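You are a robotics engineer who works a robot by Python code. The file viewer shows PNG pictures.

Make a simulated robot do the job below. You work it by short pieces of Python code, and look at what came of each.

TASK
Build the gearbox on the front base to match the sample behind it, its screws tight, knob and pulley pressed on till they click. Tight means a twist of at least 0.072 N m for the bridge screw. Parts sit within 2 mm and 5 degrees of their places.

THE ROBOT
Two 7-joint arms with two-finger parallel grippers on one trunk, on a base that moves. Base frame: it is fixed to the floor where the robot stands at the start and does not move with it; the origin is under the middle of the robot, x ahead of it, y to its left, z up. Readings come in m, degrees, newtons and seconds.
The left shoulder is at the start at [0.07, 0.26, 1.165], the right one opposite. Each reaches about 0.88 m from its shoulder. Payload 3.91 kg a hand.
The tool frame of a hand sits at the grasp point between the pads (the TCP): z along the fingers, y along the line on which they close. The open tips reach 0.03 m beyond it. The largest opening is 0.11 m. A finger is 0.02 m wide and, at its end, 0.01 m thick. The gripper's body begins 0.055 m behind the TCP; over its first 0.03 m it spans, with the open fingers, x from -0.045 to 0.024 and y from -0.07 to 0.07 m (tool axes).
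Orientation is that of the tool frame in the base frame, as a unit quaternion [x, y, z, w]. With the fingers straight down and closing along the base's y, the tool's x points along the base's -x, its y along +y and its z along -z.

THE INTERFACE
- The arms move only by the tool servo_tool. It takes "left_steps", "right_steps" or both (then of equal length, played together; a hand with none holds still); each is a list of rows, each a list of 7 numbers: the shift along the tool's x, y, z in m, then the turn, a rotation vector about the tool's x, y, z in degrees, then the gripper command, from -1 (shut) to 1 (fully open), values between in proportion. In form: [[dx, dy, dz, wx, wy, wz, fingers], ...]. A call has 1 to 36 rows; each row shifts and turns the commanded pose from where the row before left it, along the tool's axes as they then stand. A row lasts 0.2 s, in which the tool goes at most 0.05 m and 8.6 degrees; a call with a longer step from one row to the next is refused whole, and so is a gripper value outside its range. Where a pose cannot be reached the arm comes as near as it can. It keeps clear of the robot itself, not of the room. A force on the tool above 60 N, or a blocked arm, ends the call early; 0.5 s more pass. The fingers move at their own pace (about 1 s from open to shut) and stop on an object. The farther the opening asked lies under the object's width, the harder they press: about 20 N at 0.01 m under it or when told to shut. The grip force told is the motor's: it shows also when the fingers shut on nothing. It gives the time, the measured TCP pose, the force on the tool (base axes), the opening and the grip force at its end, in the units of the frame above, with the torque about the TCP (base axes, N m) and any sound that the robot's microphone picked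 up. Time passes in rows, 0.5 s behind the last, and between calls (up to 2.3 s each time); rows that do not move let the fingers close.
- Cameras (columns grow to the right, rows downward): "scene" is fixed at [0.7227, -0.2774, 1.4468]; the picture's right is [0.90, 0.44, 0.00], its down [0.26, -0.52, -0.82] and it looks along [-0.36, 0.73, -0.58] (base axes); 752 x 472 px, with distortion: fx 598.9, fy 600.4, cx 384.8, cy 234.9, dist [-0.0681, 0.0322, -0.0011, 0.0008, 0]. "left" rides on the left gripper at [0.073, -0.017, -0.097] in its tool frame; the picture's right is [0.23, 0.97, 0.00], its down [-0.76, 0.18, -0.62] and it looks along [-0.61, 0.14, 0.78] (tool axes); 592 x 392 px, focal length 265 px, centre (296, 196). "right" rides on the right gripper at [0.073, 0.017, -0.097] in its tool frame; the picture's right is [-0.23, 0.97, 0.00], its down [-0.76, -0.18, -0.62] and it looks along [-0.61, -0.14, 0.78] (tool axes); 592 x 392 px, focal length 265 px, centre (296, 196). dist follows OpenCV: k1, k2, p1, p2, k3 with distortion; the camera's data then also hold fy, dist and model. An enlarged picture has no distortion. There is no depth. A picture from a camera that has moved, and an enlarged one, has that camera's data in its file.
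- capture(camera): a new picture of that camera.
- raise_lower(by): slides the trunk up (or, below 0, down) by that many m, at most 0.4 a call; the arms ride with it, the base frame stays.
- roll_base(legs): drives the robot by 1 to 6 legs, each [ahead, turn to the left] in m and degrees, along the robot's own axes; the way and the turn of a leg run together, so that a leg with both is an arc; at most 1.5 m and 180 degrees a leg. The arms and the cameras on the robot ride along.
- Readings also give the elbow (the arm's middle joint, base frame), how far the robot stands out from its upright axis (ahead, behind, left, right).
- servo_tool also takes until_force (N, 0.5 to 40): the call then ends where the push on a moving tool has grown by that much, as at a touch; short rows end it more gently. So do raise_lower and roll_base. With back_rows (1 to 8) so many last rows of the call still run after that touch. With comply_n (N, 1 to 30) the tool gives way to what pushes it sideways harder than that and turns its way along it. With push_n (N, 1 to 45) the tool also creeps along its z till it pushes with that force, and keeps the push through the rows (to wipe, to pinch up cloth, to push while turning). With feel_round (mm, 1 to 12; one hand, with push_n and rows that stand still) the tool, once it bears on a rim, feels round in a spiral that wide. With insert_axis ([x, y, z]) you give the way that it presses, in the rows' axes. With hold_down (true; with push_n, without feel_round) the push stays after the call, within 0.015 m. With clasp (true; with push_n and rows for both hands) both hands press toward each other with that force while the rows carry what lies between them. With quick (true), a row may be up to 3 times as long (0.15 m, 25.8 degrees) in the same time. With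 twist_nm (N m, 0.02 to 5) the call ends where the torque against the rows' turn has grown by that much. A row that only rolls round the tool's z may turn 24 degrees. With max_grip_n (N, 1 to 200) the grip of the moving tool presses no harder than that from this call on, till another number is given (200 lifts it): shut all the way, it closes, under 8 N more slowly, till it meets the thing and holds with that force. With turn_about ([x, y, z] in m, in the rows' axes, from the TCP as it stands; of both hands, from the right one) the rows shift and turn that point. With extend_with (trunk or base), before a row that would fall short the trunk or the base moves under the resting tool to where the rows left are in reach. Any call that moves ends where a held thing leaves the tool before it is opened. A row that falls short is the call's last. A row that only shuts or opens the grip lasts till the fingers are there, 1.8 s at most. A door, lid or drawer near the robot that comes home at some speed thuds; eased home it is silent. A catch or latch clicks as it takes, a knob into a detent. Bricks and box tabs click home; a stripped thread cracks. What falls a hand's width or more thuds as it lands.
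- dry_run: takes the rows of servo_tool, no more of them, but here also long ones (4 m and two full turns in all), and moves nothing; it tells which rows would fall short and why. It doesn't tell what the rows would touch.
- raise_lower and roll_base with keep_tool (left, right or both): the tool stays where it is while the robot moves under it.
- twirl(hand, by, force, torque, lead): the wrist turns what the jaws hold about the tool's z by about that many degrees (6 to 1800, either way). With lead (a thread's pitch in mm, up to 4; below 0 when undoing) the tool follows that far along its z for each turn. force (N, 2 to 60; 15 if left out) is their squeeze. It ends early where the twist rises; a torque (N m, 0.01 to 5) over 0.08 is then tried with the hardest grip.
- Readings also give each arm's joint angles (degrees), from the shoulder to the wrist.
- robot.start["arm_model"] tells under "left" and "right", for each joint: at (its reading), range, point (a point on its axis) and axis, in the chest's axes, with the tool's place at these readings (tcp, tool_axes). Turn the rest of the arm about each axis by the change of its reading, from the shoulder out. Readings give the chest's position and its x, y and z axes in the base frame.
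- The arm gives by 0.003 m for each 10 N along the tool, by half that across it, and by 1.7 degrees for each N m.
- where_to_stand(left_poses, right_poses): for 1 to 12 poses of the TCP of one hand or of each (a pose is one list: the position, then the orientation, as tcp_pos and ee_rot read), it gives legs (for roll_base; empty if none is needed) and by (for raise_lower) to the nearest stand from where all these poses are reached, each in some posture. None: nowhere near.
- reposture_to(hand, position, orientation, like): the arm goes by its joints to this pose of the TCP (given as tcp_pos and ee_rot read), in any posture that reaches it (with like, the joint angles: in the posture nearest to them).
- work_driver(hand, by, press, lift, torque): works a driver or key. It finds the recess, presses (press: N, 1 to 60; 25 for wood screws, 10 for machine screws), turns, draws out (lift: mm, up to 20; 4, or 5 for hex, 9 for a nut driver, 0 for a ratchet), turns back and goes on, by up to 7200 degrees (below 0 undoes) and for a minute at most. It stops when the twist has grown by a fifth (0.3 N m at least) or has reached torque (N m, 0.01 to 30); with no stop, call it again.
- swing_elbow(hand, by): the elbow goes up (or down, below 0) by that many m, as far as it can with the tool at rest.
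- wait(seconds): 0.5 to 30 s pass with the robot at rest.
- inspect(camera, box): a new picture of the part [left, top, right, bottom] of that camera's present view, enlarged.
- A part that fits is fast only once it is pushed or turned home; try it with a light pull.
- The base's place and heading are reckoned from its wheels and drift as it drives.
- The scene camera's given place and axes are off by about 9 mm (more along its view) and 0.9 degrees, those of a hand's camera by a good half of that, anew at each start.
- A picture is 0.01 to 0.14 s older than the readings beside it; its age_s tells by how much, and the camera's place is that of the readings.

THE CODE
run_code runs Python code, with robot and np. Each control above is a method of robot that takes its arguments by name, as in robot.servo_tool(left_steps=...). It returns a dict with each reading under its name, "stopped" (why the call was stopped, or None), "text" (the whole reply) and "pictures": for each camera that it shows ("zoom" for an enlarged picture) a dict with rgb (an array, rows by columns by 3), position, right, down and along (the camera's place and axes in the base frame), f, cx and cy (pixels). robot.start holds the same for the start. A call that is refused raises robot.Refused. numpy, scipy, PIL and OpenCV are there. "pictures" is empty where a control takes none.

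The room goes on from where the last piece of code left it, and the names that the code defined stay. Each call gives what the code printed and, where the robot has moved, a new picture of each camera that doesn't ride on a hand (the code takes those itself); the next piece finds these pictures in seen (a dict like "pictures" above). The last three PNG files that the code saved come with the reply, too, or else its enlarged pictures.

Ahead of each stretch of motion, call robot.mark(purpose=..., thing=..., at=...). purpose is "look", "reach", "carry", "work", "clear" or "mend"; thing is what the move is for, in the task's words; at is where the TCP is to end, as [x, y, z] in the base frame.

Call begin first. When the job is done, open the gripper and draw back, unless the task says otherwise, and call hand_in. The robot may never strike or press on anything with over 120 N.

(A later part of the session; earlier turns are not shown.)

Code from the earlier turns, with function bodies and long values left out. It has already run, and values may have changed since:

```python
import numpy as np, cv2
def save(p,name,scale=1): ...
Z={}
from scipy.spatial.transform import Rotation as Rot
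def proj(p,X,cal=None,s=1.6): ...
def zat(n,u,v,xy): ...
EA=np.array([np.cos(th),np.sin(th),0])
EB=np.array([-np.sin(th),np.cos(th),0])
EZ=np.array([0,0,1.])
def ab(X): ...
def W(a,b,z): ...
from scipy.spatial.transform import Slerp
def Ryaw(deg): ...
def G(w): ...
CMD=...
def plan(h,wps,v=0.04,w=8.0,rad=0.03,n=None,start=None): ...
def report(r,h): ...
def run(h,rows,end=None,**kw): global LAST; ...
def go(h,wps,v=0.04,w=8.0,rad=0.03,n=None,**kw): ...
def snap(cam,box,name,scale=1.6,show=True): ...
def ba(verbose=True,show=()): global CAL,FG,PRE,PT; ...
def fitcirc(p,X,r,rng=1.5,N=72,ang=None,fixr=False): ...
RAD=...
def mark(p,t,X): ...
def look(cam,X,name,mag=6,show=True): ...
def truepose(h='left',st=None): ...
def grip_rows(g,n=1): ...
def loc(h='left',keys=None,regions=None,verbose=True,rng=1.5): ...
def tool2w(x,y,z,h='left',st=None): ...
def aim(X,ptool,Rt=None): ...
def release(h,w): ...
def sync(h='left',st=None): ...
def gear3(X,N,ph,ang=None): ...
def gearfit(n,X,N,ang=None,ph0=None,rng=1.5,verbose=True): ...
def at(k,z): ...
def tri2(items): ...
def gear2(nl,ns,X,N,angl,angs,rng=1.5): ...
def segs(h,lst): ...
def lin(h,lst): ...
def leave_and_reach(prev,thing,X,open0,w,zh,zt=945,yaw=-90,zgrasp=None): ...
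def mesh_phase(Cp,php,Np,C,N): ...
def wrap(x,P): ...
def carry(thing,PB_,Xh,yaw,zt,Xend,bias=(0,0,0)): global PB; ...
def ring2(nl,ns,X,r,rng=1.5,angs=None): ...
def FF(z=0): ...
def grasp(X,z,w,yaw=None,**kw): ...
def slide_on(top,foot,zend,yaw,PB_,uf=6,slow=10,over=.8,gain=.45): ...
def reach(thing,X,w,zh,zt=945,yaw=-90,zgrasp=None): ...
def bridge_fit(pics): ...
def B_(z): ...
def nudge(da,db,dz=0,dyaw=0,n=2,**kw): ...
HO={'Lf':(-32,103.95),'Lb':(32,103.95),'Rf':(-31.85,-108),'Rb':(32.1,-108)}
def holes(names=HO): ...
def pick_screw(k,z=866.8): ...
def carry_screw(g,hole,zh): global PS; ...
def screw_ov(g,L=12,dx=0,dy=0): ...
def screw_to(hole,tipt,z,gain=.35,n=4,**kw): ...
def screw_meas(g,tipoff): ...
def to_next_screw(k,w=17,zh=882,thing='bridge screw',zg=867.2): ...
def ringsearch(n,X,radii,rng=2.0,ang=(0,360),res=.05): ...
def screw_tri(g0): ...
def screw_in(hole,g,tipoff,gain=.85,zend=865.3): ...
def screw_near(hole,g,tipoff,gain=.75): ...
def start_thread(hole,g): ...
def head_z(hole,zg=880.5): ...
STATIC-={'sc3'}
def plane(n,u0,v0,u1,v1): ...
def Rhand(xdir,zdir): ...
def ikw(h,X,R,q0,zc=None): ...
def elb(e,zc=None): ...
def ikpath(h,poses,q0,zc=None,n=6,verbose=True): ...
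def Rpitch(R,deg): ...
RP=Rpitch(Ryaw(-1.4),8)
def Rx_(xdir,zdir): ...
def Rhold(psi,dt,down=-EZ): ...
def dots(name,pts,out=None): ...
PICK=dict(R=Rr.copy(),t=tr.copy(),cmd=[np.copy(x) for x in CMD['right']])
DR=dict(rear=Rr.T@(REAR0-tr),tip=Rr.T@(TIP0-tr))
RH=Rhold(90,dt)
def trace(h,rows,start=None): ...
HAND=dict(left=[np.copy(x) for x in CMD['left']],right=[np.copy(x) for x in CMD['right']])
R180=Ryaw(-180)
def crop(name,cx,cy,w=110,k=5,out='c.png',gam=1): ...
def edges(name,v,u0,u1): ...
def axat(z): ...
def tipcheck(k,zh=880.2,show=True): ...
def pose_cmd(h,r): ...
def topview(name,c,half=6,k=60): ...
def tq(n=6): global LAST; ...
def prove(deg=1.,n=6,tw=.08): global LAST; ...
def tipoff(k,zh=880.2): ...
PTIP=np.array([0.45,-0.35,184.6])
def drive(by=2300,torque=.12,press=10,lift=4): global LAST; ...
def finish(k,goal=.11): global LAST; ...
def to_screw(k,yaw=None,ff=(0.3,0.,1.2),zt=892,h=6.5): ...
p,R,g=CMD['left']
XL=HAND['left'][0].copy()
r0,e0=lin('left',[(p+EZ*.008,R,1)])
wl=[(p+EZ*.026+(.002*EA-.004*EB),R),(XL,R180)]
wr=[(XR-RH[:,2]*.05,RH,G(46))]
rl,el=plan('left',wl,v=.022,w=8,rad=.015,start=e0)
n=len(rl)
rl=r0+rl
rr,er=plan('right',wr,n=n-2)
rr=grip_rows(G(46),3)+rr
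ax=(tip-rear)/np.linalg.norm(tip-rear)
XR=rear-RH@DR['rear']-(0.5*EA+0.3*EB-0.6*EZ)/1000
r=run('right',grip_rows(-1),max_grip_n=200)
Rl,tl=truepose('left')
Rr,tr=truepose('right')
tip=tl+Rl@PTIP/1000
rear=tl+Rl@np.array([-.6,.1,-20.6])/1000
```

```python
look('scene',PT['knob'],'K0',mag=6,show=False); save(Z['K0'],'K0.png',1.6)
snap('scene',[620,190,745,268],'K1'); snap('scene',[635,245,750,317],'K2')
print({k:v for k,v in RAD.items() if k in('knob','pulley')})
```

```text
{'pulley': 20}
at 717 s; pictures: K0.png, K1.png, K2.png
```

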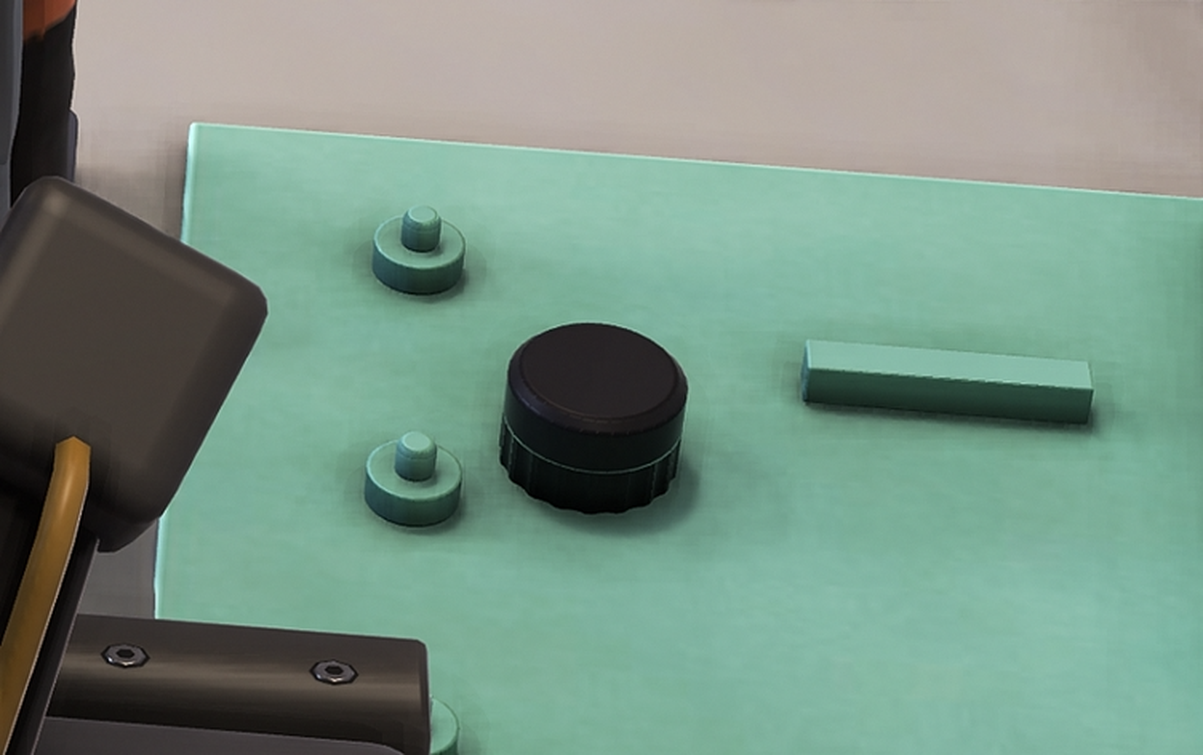

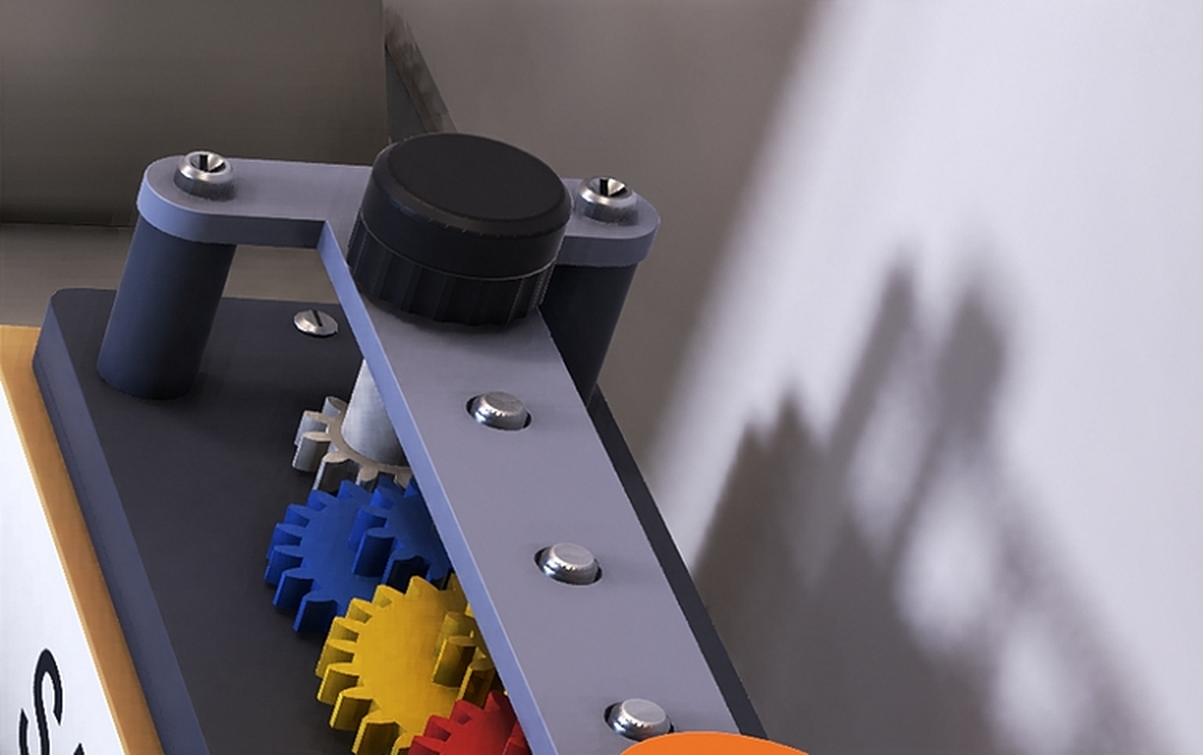

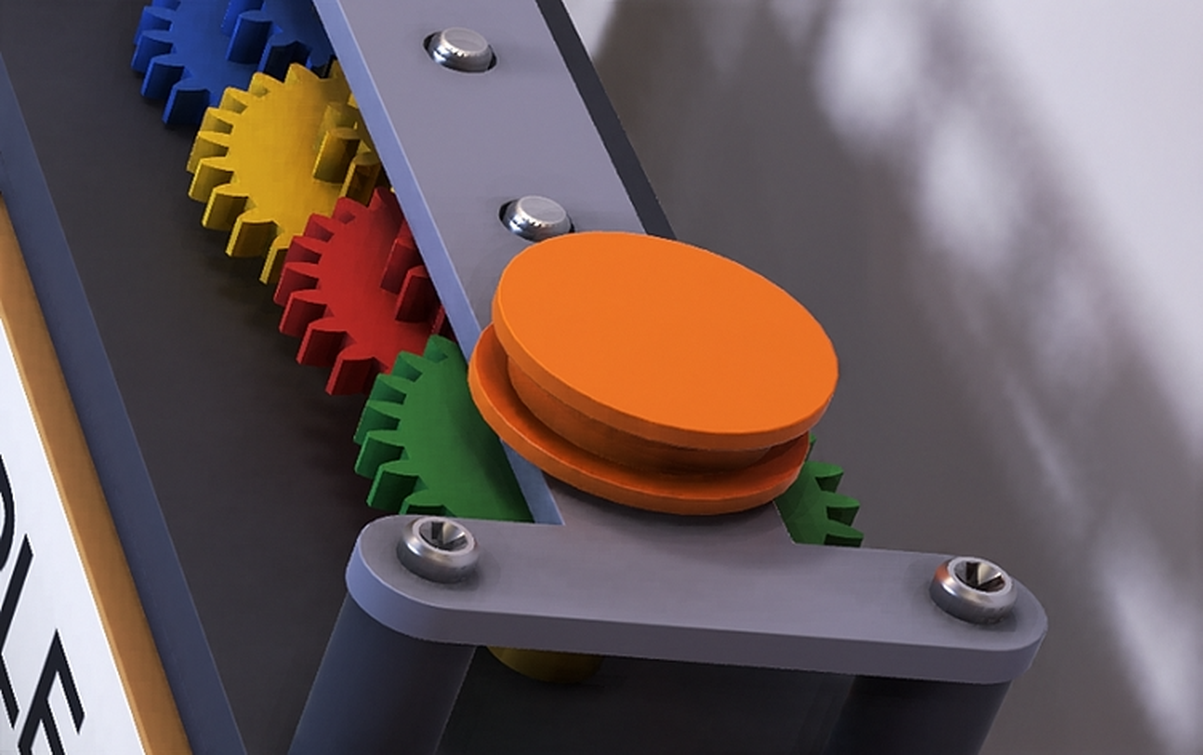

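```python
KN=W(134.4,48.2,843.4)
p=CMD['left'][0]
wl=[(p+.055*EA+.012*EZ,R180,G(46)),(W(125,-90,1060),R180),(W(134.4,48.2,950),R180,G(44)),(W(134.9,47.7,892),R180,G(44))]
st=[CMD['left'][0],CMD['left'][1],G(46)]
rl,el=plan('left',wl,v=.028,rad=.03,start=st)
sl=Slerp([0,1],Rot.from_matrix([RP,RH]))
XD=PICK['t']+(-.7*EA)/1000
wr=[(W(65,-245,985),sl(.4).as_matrix()),(XD+EZ*.05,RP),(XD+EZ*.014,RP)]
rr,er=plan('right',wr,v=.03,w=7.5)
k=5; rr=grip_rows(-1,k)+rr; n=max(len(rl),len(rr)); print(len(rl),len(rr))
rl,el=plan('left',wl,v=.028,rad=.03,start=st,n=n) if n-len(rl)<4 else (rl+grip_rows(el[2],n-len(rl)),el)
rr=rr+grip_rows(-1,n-len(rr))
for (pl,Rl),(pr,Rq) in zip(trace('left',rl),trace('right',rr)):
    print('Ltips',ab(pl+Rl[:,2]*.03).round(0),'R',ab(pr).round(0),'rear',ab(pr+Rq@DR['rear']).round(0),'tip',ab(pr+Rq@DR['tip']).round(0),'wrist',ab(pr+Rq@[0,0,-.22]).round(0))
print(robot.dry_run(left_steps=rl,right_steps=rr)['text'])
```

```text
17 25
Ltips [  42. -207. 1059.] R [  31. -226. 1027.] rear [  31. -206. 1108.] tip [  31. -206.  903.] wrist [  31. -442. 1069.]
Ltips [  61. -207. 1063.] R [  31. -226. 1027.] rear [  31. -206. 1108.] tip [  31. -206.  903.] wrist [  31. -442. 1069.]
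Ltips [  86. -199. 1065.] R [  31. -226. 1027.] rear [  31. -206. 1108.] tip [  31. -206.  903.] wrist [  31. -442. 1069.]
Ltips [  98. -177. 1059.] R [  31. -226. 1027.] rear [  31. -206. 1108.] tip [  31. -206.  903.] wrist [  31. -442. 1069.]
Ltips [ 106. -152. 1051.] R [  31. -226. 1027.] rear [  31. -206. 1108.] tip [  31. -206.  903.] wrist [  31. -442. 1069.]
Ltips [ 114. -127. 1042.] R [  32. -227. 1026.] rear [  30. -205. 1106.] tip [  34. -209.  901.] wrist [  36. -442. 1072.]
Ltips [ 121. -103. 1033.] R [  34. -228. 1023.] rear [  27. -203. 1102.] tip [  42. -217.  898.] wrist [  47. -440. 1081.]
Ltips [ 125.  -79. 1021.] R [  38. -230. 1018.] rear [  23. -200. 1095.] tip [  54. -227.  894.] wrist [  61. -436. 1093.]
Ltips [ 127.  -58. 1004.] R [  41. -232. 1014.] rear [  19. -198. 1087.] tip [  66. -236.  891.] wrist [  74. -430. 1105.]
Ltips [129. -37. 988.] R [  45. -234. 1010.] rear [  15. -197. 1078.] tip [  79. -245.  889.] wrist [  84. -422. 1117.]
Ltips [130. -16. 971.] R [  48. -236. 1006.] rear [  11. -196. 1069.] tip [  91. -252.  889.] wrist [  93. -413. 1129.]
Ltips [131.   5. 954.] R [  52. -238. 1001.] rear [   7. -197. 1058.] tip [ 105. -259.  888.] wrist [ 100. -402. 1139.]
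Ltips [133.  27. 937.] R [  56. -240.  995.] rear [   4. -199. 1046.] tip [ 117. -265.  889.] wrist [ 105. -390. 1148.]
Ltips [134.  43. 916.] R [  59. -242.  990.] rear [   1. -201. 1034.] tip [ 130. -269.  890.] wrist [ 108. -377. 1156.]
Ltips [135.  48. 890.] R [  62. -243.  984.] rear [  -2. -204. 1021.] tip [ 141. -272.  891.] wrist [ 108. -362. 1163.]
Ltips [135.  48. 870.] R [  64. -245.  978.] rear [  -5. -208. 1008.] tip [ 152. -273.  893.] wrist [ 106. -347. 1168.]
Ltips [135.  48. 862.] R [  67. -246.  968.] rear [  -6. -213.  991.] tip [ 163. -274.  892.] wrist [ 102. -333. 1168.]
Ltips [135.  48. 862.] R [  69. -248.  958.] rear [  -7. -219.  973.] tip [ 173. -273.  891.] wrist [  96. -317. 1165.]
Ltips [135.  48. 862.] R [  72. -249.  946.] rear [  -8. -225.  954.] tip [ 181. -271.  888.] wrist [  88. -302. 1159.]
Ltips [135.  48. 862.] R [  74. -250.  934.] rear [  -8. -232.  934.] tip [ 188. -268.  884.] wrist [  78. -287. 1151.]
Ltips [135.  48. 862.] R [  75. -251.  923.] rear [  -7. -239.  917.] tip [ 194. -264.  883.] wrist [  67. -273. 1142.]
Ltips [135.  48. 862.] R [  77. -252.  914.] rear [  -6. -247.  901.] tip [ 199. -258.  883.] wrist [  54. -259. 1132.]
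Ltips [135.  48. 862.] R [  78. -253.  895.] rear [  -3. -252.  880.] tip [ 202. -256.  869.] wrist [  48. -253. 1113.]
Ltips [135.  48. 862.] R [  79. -254.  875.] rear [  -3. -252.  859.] tip [ 202. -256.  848.] wrist [  48. -254. 1093.]
Ltips [135.  48. 862.] R [  79. -254.  866.] rear [  -3. -252.  851.] tip [ 202. -256.  840.] wrist [  48. -254. 1084.]
every row is in reach
at 717 s; pictures: scene
```

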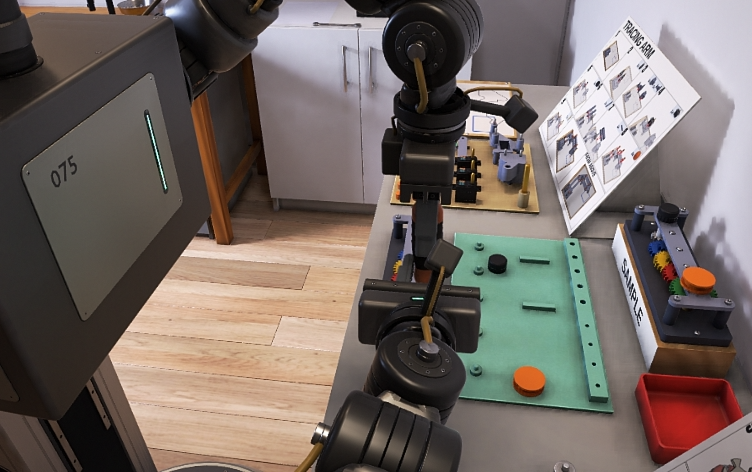

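```python
mark('clear','screwdriver',CMD['left'][0]+.055*EA)
r=run('left',release('left',46)); report(r,'right')
mark('carry','screwdriver',XD)
r=robot.servo_tool(left_steps=rl,right_steps=rr); LAST=r; CMD['left']=el; CMD['right']=er; report(r,'left'); report(r,'right')
Rr,tr=loc('right',keys=['pb','py','pg'],rng=2); print('to go',(ab(PICK['t'])-ab(tr)).round(2))
snap('right',None,'H11'); snap('left',None,'K3')
```

```text
t=717.4 left ab=[  32.4 -205.7 1087. ] cmd=[  34.  -207.4 1087. ] rot err(a,b,z)=[ 0.09 -0.13 -0.36] F(a,b,z)=[-0.9 -0.4 -0.5] T=[-0.04, -0.04, -0.01] w=46.1 gf=0.0 stop=None q=[128.2, 9.7, -104.0, 109.7, -69.9, 32.9, 14.3]
   > left_mean force: [0.91, 0.35, -0.86]
   > right_mean force: [-0.59, 0.04, 0.21]
   > left joints allow a turn about the tool's z of: [190.0, -160.0]
t=717.4 right ab=[  31.2 -224.8 1026.2] cmd=[  31.  -226.1 1027. ] rot err(a,b,z)=[0.09 0.25 0.13] F(a,b,z)=[ 0.1 -0.4 -0.8] T=[-0.02, 0.01, 0.0] w=26.8 gf=19.9 stop=None q=[69.0, 33.6, -76.6, 117.9, -22.8, 6.6, -106.0]
   > left_mean force: [0.91, 0.35, -0.86]
   > right_mean force: [-0.59, 0.04, 0.21]
   > left joints allow a turn about the tool's z of: [190.0, -160.0]
t=722.8 left ab=[134.1  47.7 890.7] cmd=[134.9  47.7 892. ] rot err(a,b,z)=[ 0.06  0.34 -0.36] F(a,b,z)=[ 0.1 -0.3 -0.9] T=[0.0, -0.02, 0.03] w=44.5 gf=0.0 stop=None q=[110.2, 37.2, -127.0, 101.4, -63.2, 11.2, -25.5]
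   > left joints allow a turn about the tool's z of: [150.0, -200.0]
   > right joints allow a turn about the tool's z of: [350.0, -10.0]
t=722.8 right ab=[  79.4 -252.3  864.7] cmd=[  78.9 -253.7  866.3] rot err(a,b,z)=[0.   0.31 0.16] F(a,b,z)=[ 0.3 -0.3 -0.3] T=[-0.01, 0.01, 0.0] w=26.8 gf=20.3 stop=None q=[104.6, -6.2, -118.9, 95.9, -59.4, 3.9, -170.5]
   > left joints allow a turn about the tool's z of: [150.0, -200.0]
   > right joints allow a turn about the tool's z of: [350.0, -10.0]
loc {'pb': 0.03} d [ 0.57 -0.9  -0.13] [-0.02 -0.01 -0.02]
true [  79.06 -253.19  864.44] - cmd [ 0.18  0.54 -1.86] rot [-0.01  0.32  0.09]
to go [  0.52  -0.54 -12.14]
at 723 s; pictures: scene, H11.png, K3.png
```

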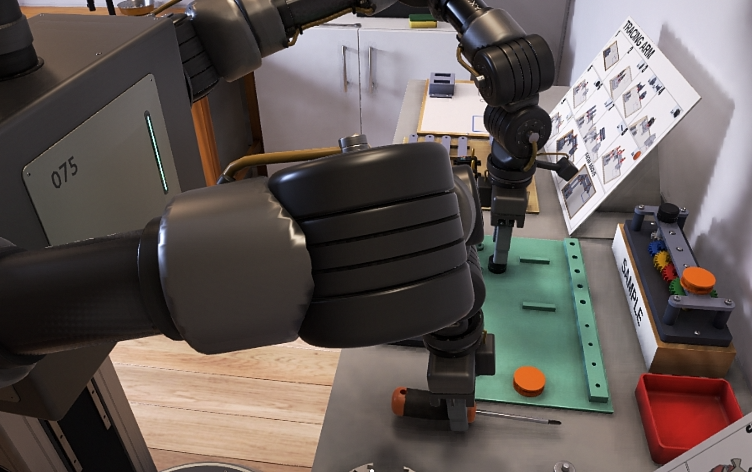

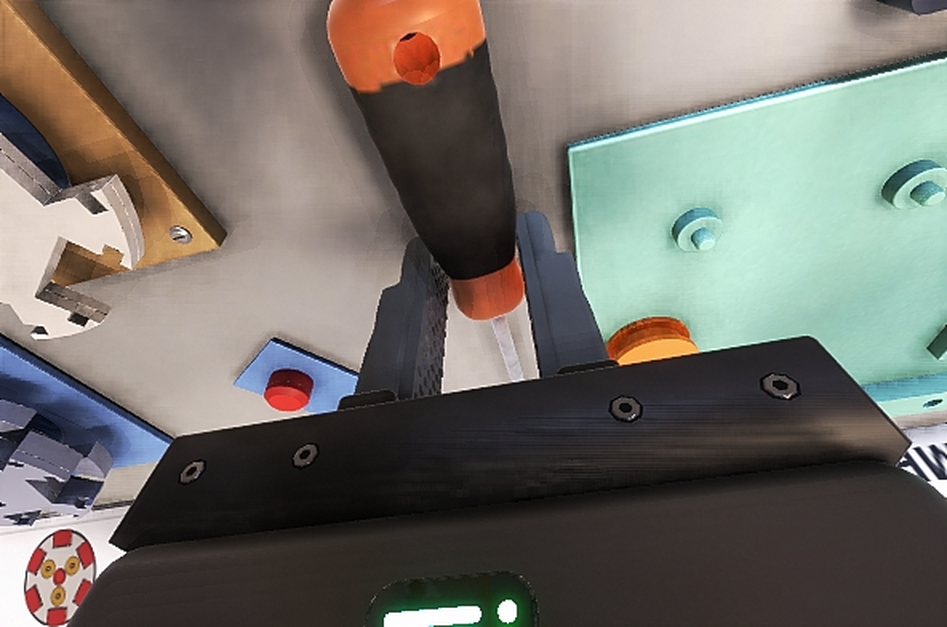

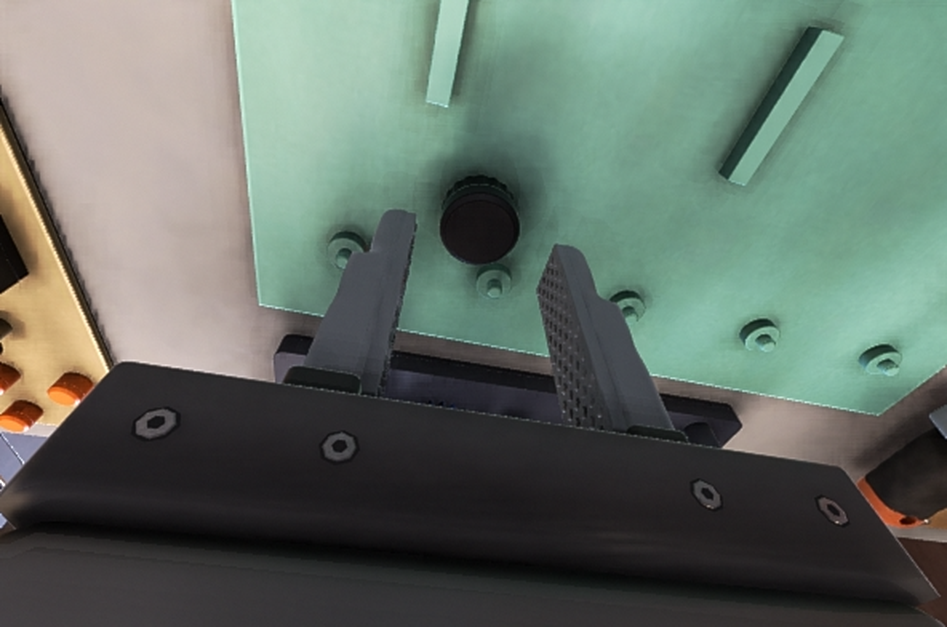

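```python
p,R,g=CMD['right']
mark('carry','screwdriver',PICK['t'])
rows,e=lin('right',[(p+(.4*EA-.4*EB-8*EZ)/1000,R,2),(p+(.4*EA-.4*EB-14*EZ)/1000,R,4)])
r=run('right',rows,e,until_force=3)
if r['stopped']: pose_cmd('right',r)
Rr,tr=truepose('right'); print('above pick height',(ab(tr)-ab(PICK['t'])).round(2))
```

```text
t=724.3 right ab=[  78.8 -251.9  852. ] cmd=[  79.3 -254.1  852.3] rot err(a,b,z)=[ 0.15  0.4  -0.06] F(a,b,z)=[ 0.   0.1 -0.3] T=[0.02, -0.01, -0.02] w=26.8 gf=19.8 stop=None q=[103.2, -6.5, -119.7, 95.1, -58.9, 2.9, -170.9]
   > right joints allow a turn about the tool's z of: [350.0, -10.0]
true [  78.79 -251.92  852.  ] - cmd [-0.49  2.21 -0.3 ] rot [ 0.15  0.4  -0.06]
above pick height [-0.79  1.81 -0.3 ]
at 724 s; pictures: scene
```

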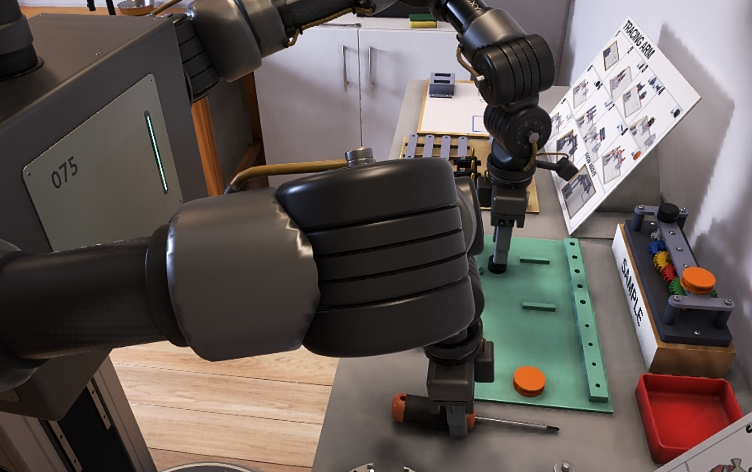

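```python
mark('clear','screwdriver',CMD['right'][0]+EZ*.06)
r=run('right',release('right',41))
loc('left',keys=['pe','pr','pg','py','pb'])
z=look('left',KN,'K4',mag=4)
for rr_ in [13,13.5,14,15,15.5]:
    f=fitcirc(z,KN,rr_,1.0); print(rr_,ab(f[0]).round(2),np.round(f[1:],2))
look('scene',W(100,-254,832),'D4',mag=3)
```

```text
t=724.8 right ab=[  79.1 -251.7  851.8] cmd=[  79.3 -254.1  852.3] rot err(a,b,z)=[ 0.15  0.4  -0.06] F(a,b,z)=[-0.2 -0.   0.5] T=[0.03, 0.03, 0.04] w=40.8 gf=0.0 stop=None q=[103.2, -6.6, -119.7, 95.0, -58.9, 2.9, -171.0]
   > left_mean force: [0.09, -0.13, 0.25]
   > right_mean force: [0.11, -0.24, 0.2]
   > right joints allow a turn about the tool's z of: [350.0, -10.0]
loc {'pr': 0.14, 'pe': 0.13} d [0.95 0.19 1.14] [-0.03 -0.02 -0.07]
true [135.88  47.44 891.03] - cmd [ 0.98 -0.26 -0.97] rot [-0.06  0.26 -0.39]
13 [133.68  47.3  843.4 ] [13.37  0.61]
13.5 [133.67  47.28 843.4 ] [13.38  0.62]
14 [135.41  47.7  843.4 ] [14.65  0.81]
15 [135.44  47.39 843.4 ] [14.91  0.86]
15.5 [135.43  47.38 843.4 ] [14.92  0.88]
at 725 s; pictures: scene, K4.png, D4.png
```

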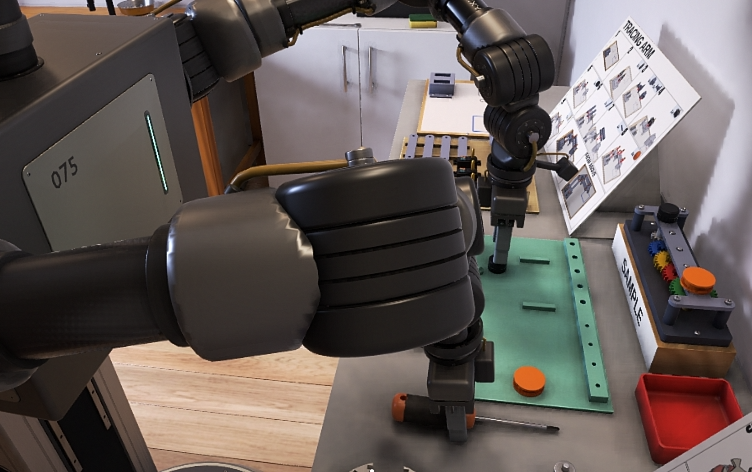

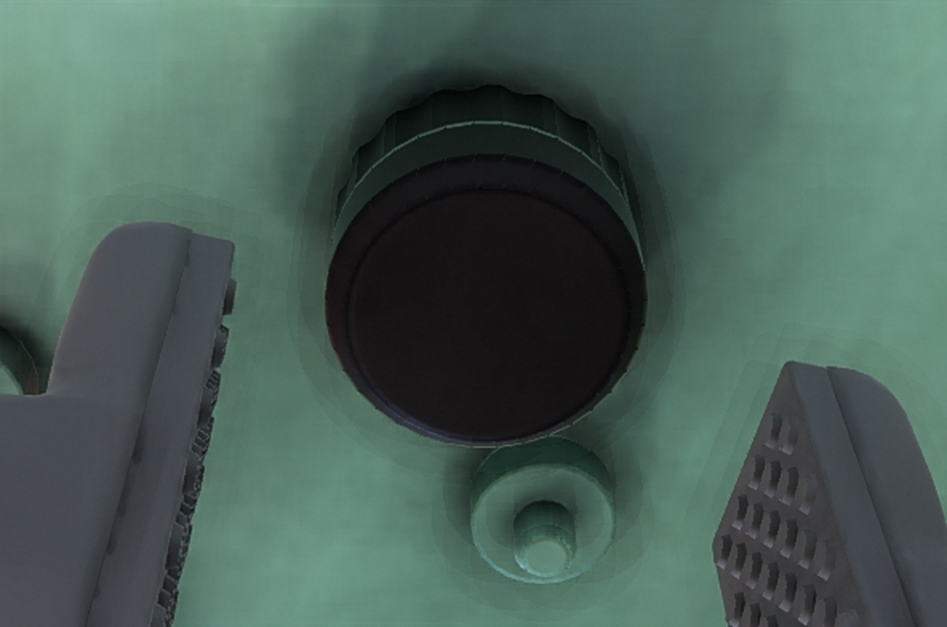

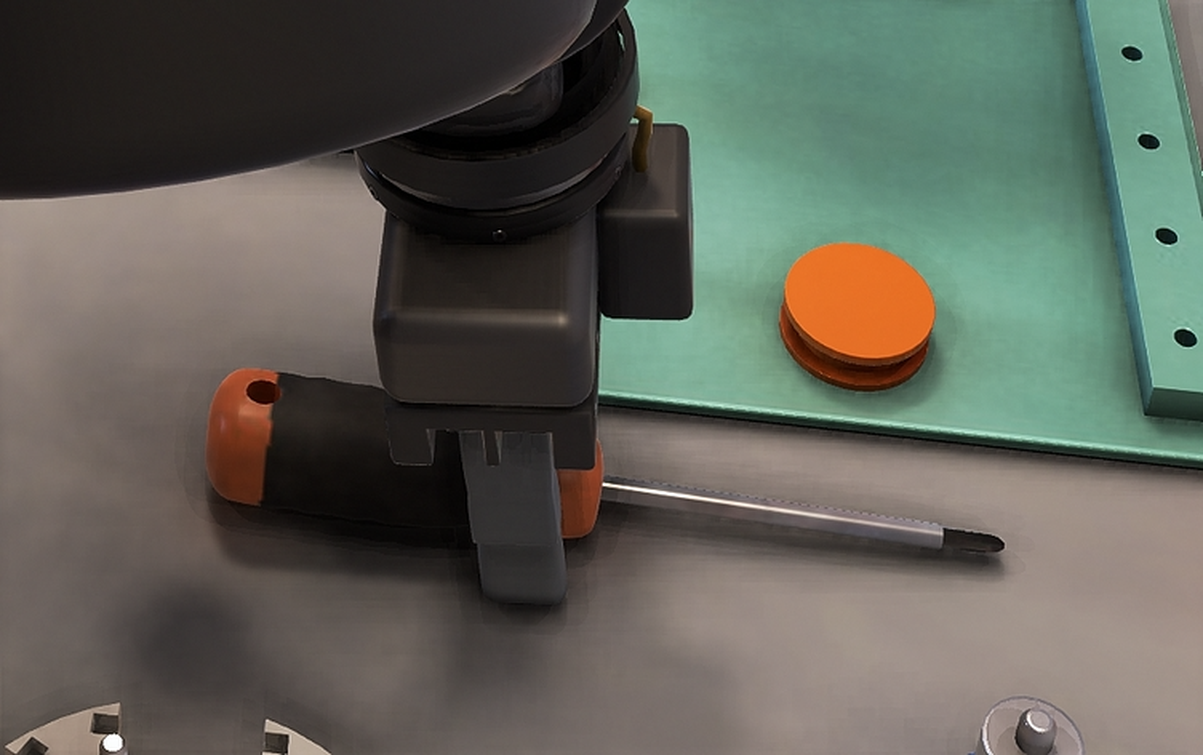

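```python
KN=W(134.45,47.6,843.4)
sync('left'); a=ab(KN)+.4*FF(); print(FF())
wl=[(W(a[0],a[1],859.3),R180,G(42))]
p,R,g=CMD['right']
XPARK=W(-100,-343,1149)
wr=[(p+EZ*.06,RP,G(41)),(W(0,-300,1060),Rpitch(Ryaw(-2.5),3),G(80)),(XPARK,Ryaw(-3.3),1.)]
rr,er=plan('right',wr,v=.032); rl,el=plan('left',wl,v=.008)
rl=rl+grip_rows(G(42),1); rl=rl+grip_rows(-1,len(rr)-len(rl)); el[2]=-1.
print(len(rr),[round(x[6],2) for x in rl]); t=robot.dry_run(left_steps=rl,right_steps=rr)['text']; print(t); assert 'every row' in t
mark('reach','knob',W(a[0],a[1],859.3))
r=robot.servo_tool(left_steps=rl,right_steps=rr,max_grip_n=200); LAST=r; CMD['left']=el; CMD['right']=er; report(r,'left'); report(r,'right')
loc('left',keys=['pe','pr','pg','py','pb'])
z=look('left',KN,'K5',mag=3.5); look('scene',KN,'K6',mag=6)
```

```text
[ 1.0117 -0.3664  0.    ]
14 [-0.2, -0.21, -0.22, -0.23, -0.23, -0.24, -0.24, -1.0, -1.0, -1.0, -1.0, -1.0, -1.0, -1.0]
every row is in reach
t=728.1 left ab=[134.4  48.1 860.1] cmd=[134.9  47.5 859.3] rot err(a,b,z)=[-0.13 -0.09  0.12] F(a,b,z)=[0.1 0.4 0.5] T=[0.02, 0.0, 0.0] w=29.5 gf=20.0 stop=None q=[105.5, 37.6, -125.9, 100.5, -62.1, 7.3, -25.7]
   > left joints allow a turn about the tool's z of: [150.0, -200.0]
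   > right joints allow a turn about the tool's z of: [310.0, -20.0]
t=728.1 right ab=[ -99.1 -340.7 1148.3] cmd=[-100. -343. 1149.] rot err(a,b,z)=[-0.11  0.02  0.17] F(a,b,z)=[-0.  -0.4 -0.3] T=[-0.04, -0.04, -0.01] w=108.3 gf=0.1 stop=None q=[137.6, 16.4, -88.3, 130.1, -67.2, 43.7, -146.5]
   > left joints allow a turn about the tool's z of: [150.0, -200.0]
   > right joints allow a turn about the tool's z of: [310.0, -20.0]
loc {'pe': 0.0} d [-0.08  0.05  0.03] [ 0.  0. -0.]
true [133.81  47.78 859.61] - cmd [-1.05  0.33  0.31] rot [-0.05 -0.09  0.14]
at 728 s; pictures: scene, K5.png, K6.png
```

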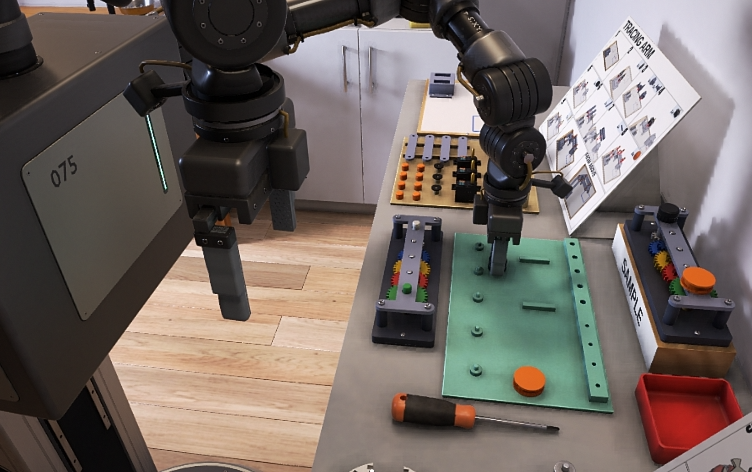

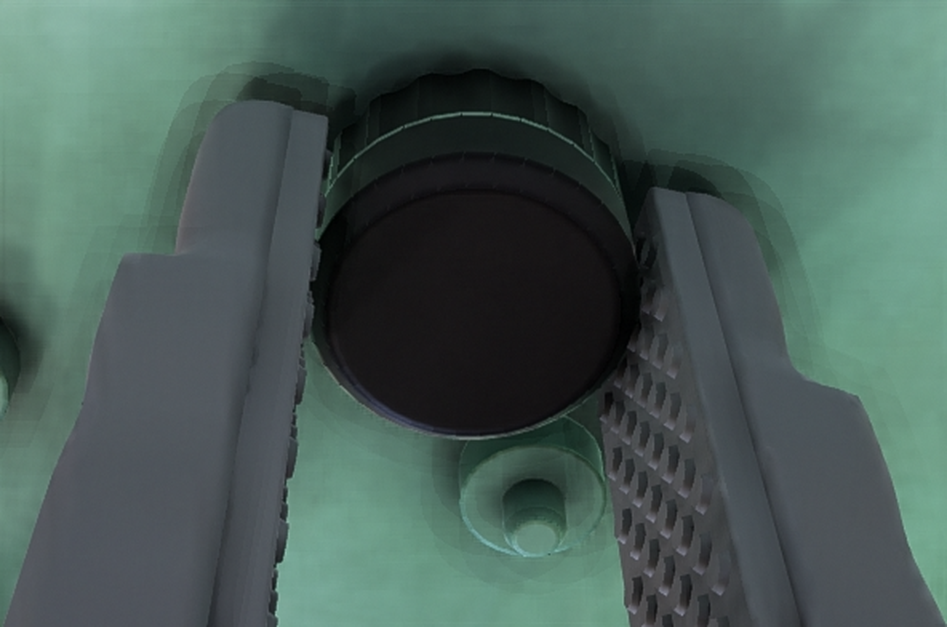

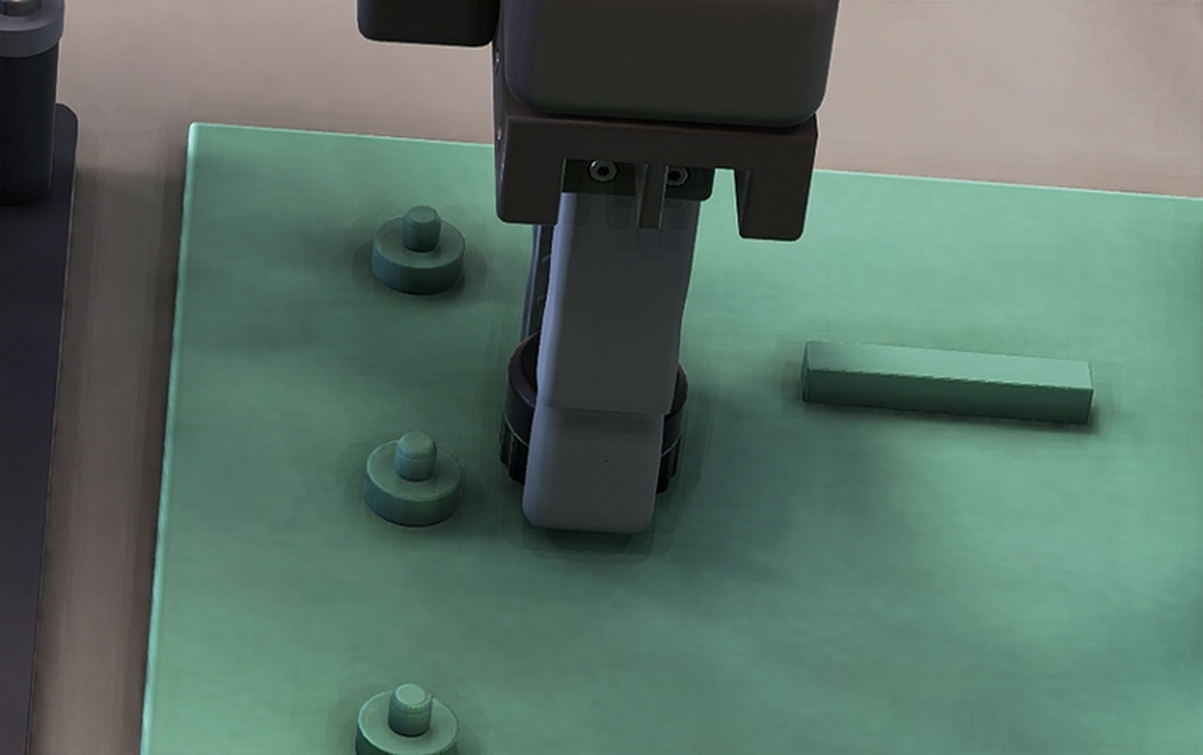

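```python
for k in HO: PT['c'+k]=W(*HO[k],876.75); RAD['c'+k]=2.85; STATIC.add('c'+k)
print('knob bottom z',zat('K0',608,513,W(134.45,47.6-14.9,825)), 'top',zat('K0',598,371,W(134.45,47.6,843)))
z=Z['K5']
for zz,rr_,ang in [(843.4,13,None),(841.4,15,(110,250)),(835.4,15,(-60,60)),(834.4,15,(-60,60))]:
    f=fitcirc(z,W(134.45,47.7,zz),rr_,.8,ang=ang,fixr=True); print(zz,ab(f[0]).round(2),np.round(f[1:],2))
f=fitcirc(Z['K0'],W(134.45,47.7,843.4),13,1.0); print('scene',ab(f[0]).round(2),np.round(f[1:],2))
z=look('scene',W(0,78,880),'K7',mag=6)
for rr_ in [5,5.4]:
    f=fitcirc(z,W(0.3,78,883.5),rr_,1.0); print('white',ab(f[0]).round(2),np.round(f[1:],2))
crop('K7',600,370,130,3,'c0.png')
print([ (k,round(head_z(k,876.7),2)) for k in HO])
```

```text
knob bottom z (np.float64(0.8259255230652671), np.float64(0.002833029922932015)) top (np.float64(0.8439904657142333), np.float64(0.0002748005167886659))
843.4 [133.75  47.4  843.4 ] [13.    0.79]
841.4 [134.15  47.71 841.4 ] [15.    0.81]
835.4 [135.22  47.9  835.4 ] [15.    0.88]
834.4 [134.77  47.74 834.4 ] [15.    0.85]
scene [134.01  48.69 843.4 ] [12.93  0.65]
white [  0.52  78.09 883.5 ] [5.47 0.6 ]
white [  0.53  78.1  883.5 ] [5.46 0.61]
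Lf head top z 876.67 side 0.23 score 1.35
Lb head top z 876.57 side 0.3 score 1.42
Rf head top z 876.63 side 0.0 score 1.57
Rb head top z 876.54 side 0.1 score 1.5
[('Lf', np.float64(876.67)), ('Lb', np.float64(876.57)), ('Rf', np.float64(876.63)), ('Rb', np.float64(876.54))]
at 728 s; pictures: K7.png, c0.png
```

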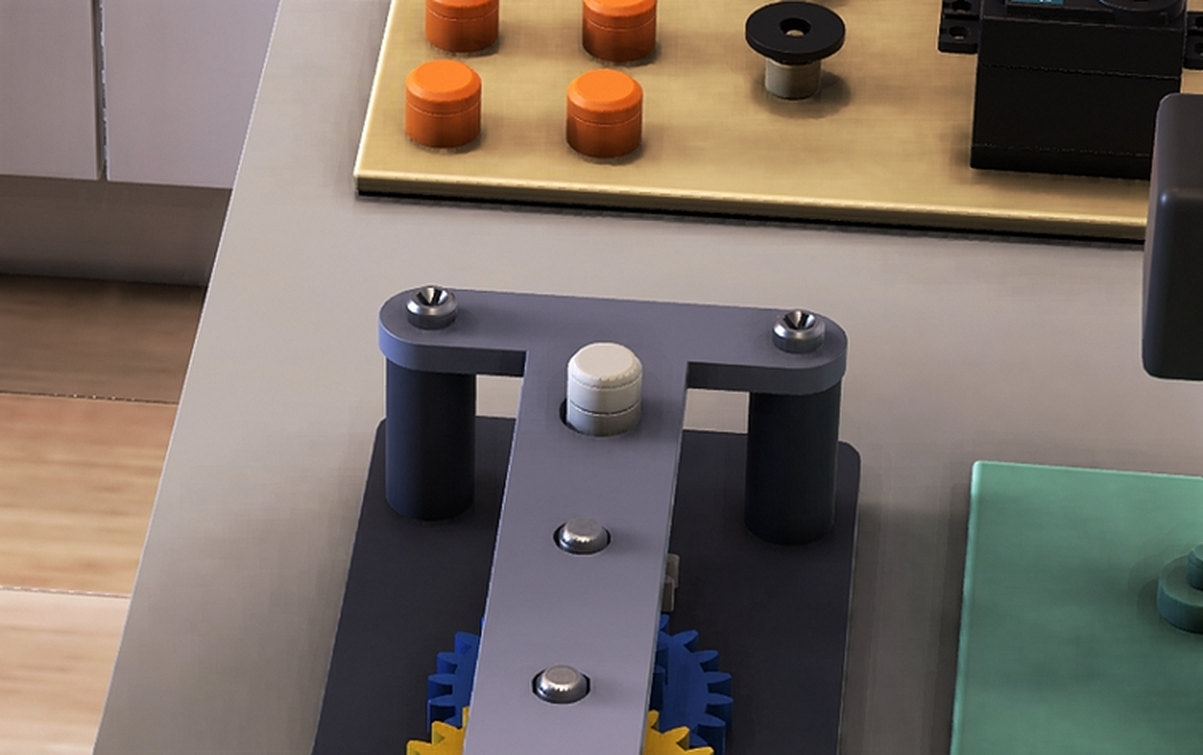

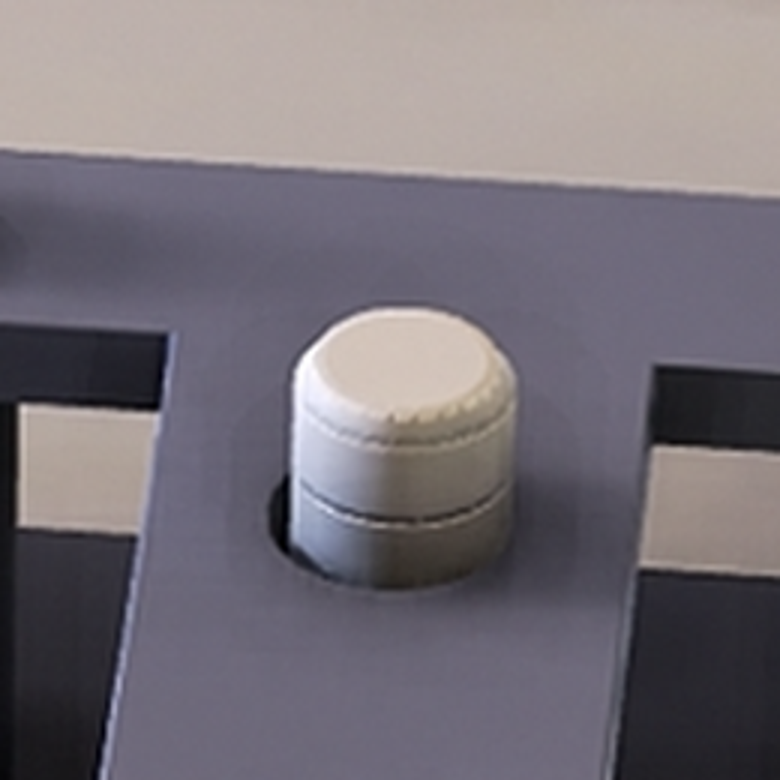

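```python
for k in HO: PT['c'+k]=W(*HO[k],876.65)
PBk=np.array([0.35,0.,34.1]); WH=W(0.5,78.1,883.5)
carry('knob',PBk,WH+EZ*.0065,-180,940,W(0.5,78.1,875))
print('bottom',ab(tool2w(*PBk)).round(2))
look('left',WH,'K8',mag=2.5); look('scene',WH,'K9',mag=6)
```

```text
t=730.2 left ab=[  0.3  77.7 924.5] cmd=[  0.   78.2 924.1] rot err(a,b,z)=[0.   0.   0.12] F(a,b,z)=[-0.6 -0.1  0. ] T=[-0.01, 0.01, 0.01] w=29.5 gf=19.9 stop=None q=[118.6, 52.2, -124.9, 133.8, -70.0, 4.5, -9.5]
   > left joints allow a turn about the tool's z of: [160.0, -180.0]
loc {'cLb': 0.02} d [-0.84 -0.02  0.16] [0.   0.01 0.01]
true [ -0.84  77.87 923.19] - cmd [-0.85 -0.33 -0.91] rot [ 0.01 -0.01  0.1 ]
bottom [ -0.48  77.88 889.09]
at 730 s; pictures: scene, K8.png, K9.png
```

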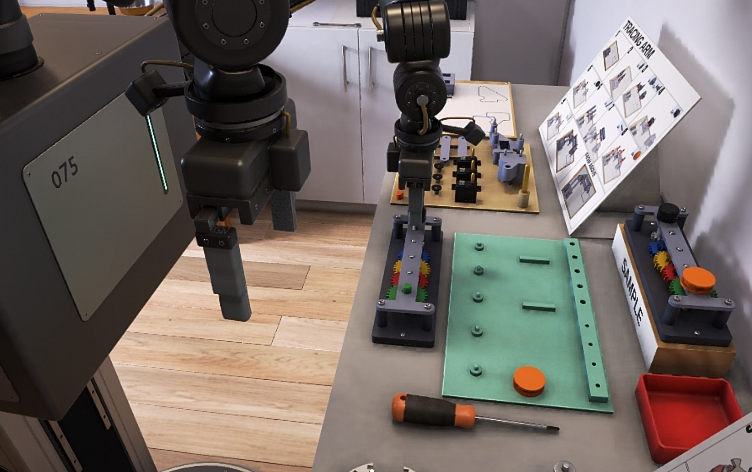

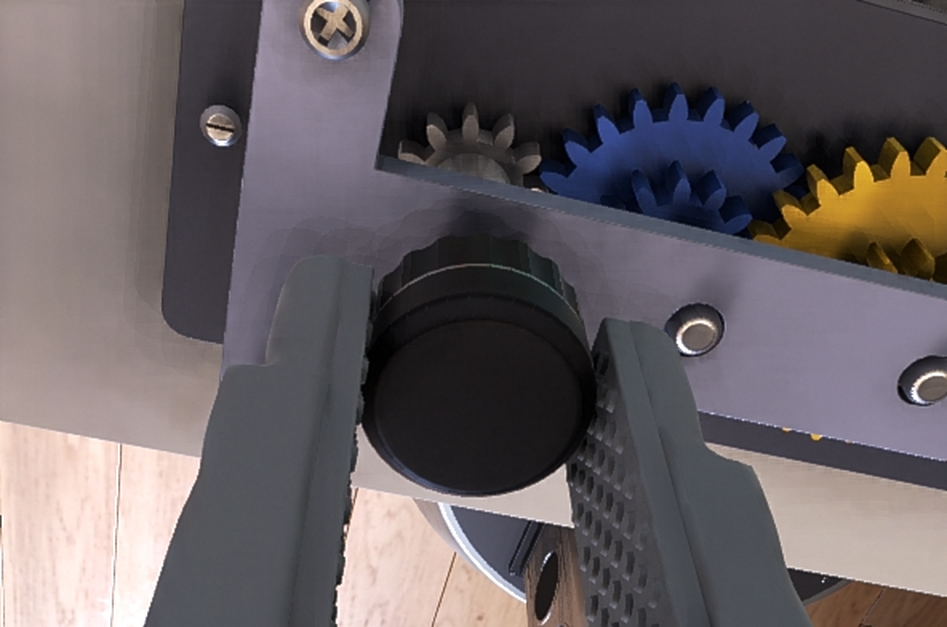

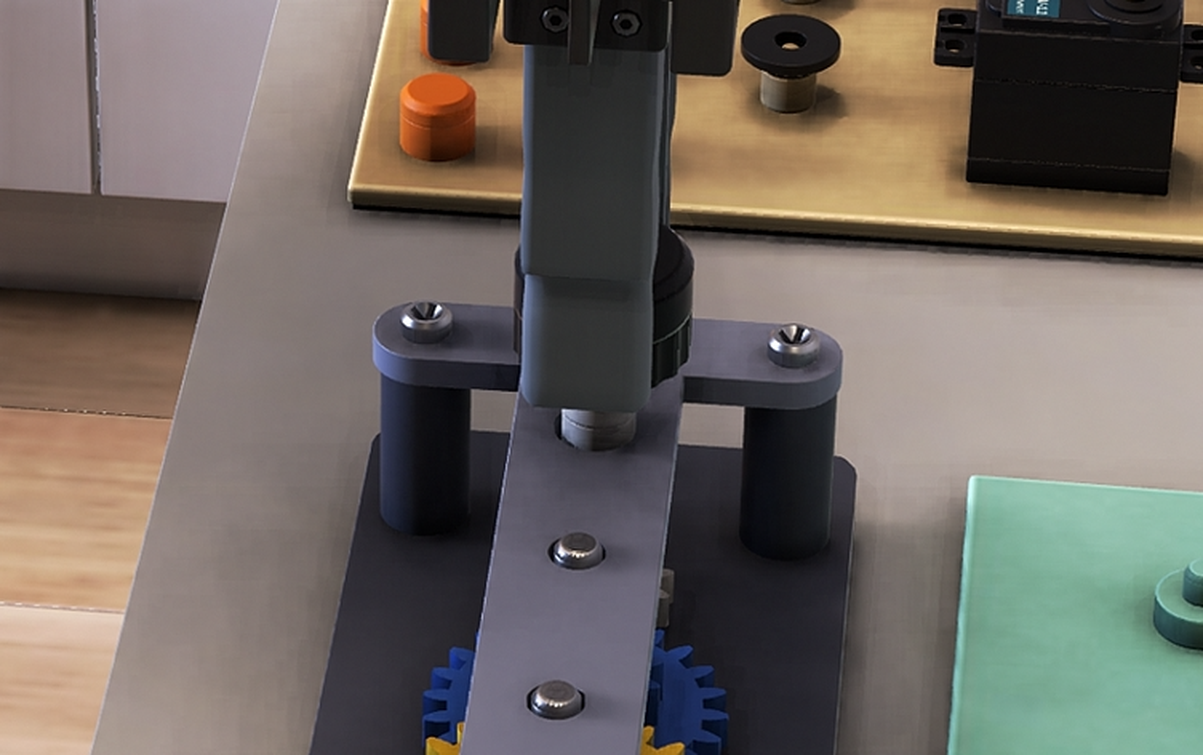

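```python
X=tool2w(0.35,0,25); print('model centre px',proj(Z['K9'],X).round(1),'shaft axis px',proj(Z['K9'],np.r_[WH[:2],X[2]]).round(1), edges('K9',int(proj(Z['K9'],X)[1]),515,692))
sync(); f=.45*FF(); print(f)
tg=lambda z:aim(W(0.45+f[0],78.1+f[1],z),PBk,R180)
rows,e=lin('left',[(tg(886),R180,2),(tg(880),R180,4),(tg(874.5),R180,4)])
mark('work','knob',tg(875))
r=run('left',rows,e,until_force=6); loc(); print('bottom',ab(tool2w(*PBk)).round(2))
look('left',WH,'K8',mag=2.5); look('scene',WH,'K9',mag=6)
```

```text
model centre px [596.5 303.6] shaft axis px [602.4 303.3] [513.9033 692.2499]
[-0.4415 -0.0472  0.    ]
t=732.5 left ab=[ -0.9  79.6 908.4] cmd=[ -0.3  78.1 908.6] rot err(a,b,z)=[-0.13 -0.09  0.12] F(a,b,z)=[ 0.5  0.2 -0.6] T=[0.01, -0.01, 0.05] w=29.5 gf=19.6 stop=None q=[116.2, 52.1, -125.2, 133.1, -69.2, 2.2, -10.0]
   > left joints allow a turn about the tool's z of: [160.0, -180.0]
loc {'cLb': 0.02} d [-0.35 -0.87  0.13] [-0.01  0.   -0.  ]
true [ -0.89  77.91 908.36] - cmd [-0.55 -0.14 -0.24] rot [-0.06 -0.09  0.13]
bottom [ -0.49  77.87 874.26]
at 733 s; pictures: scene, K8.png, K9.png
```

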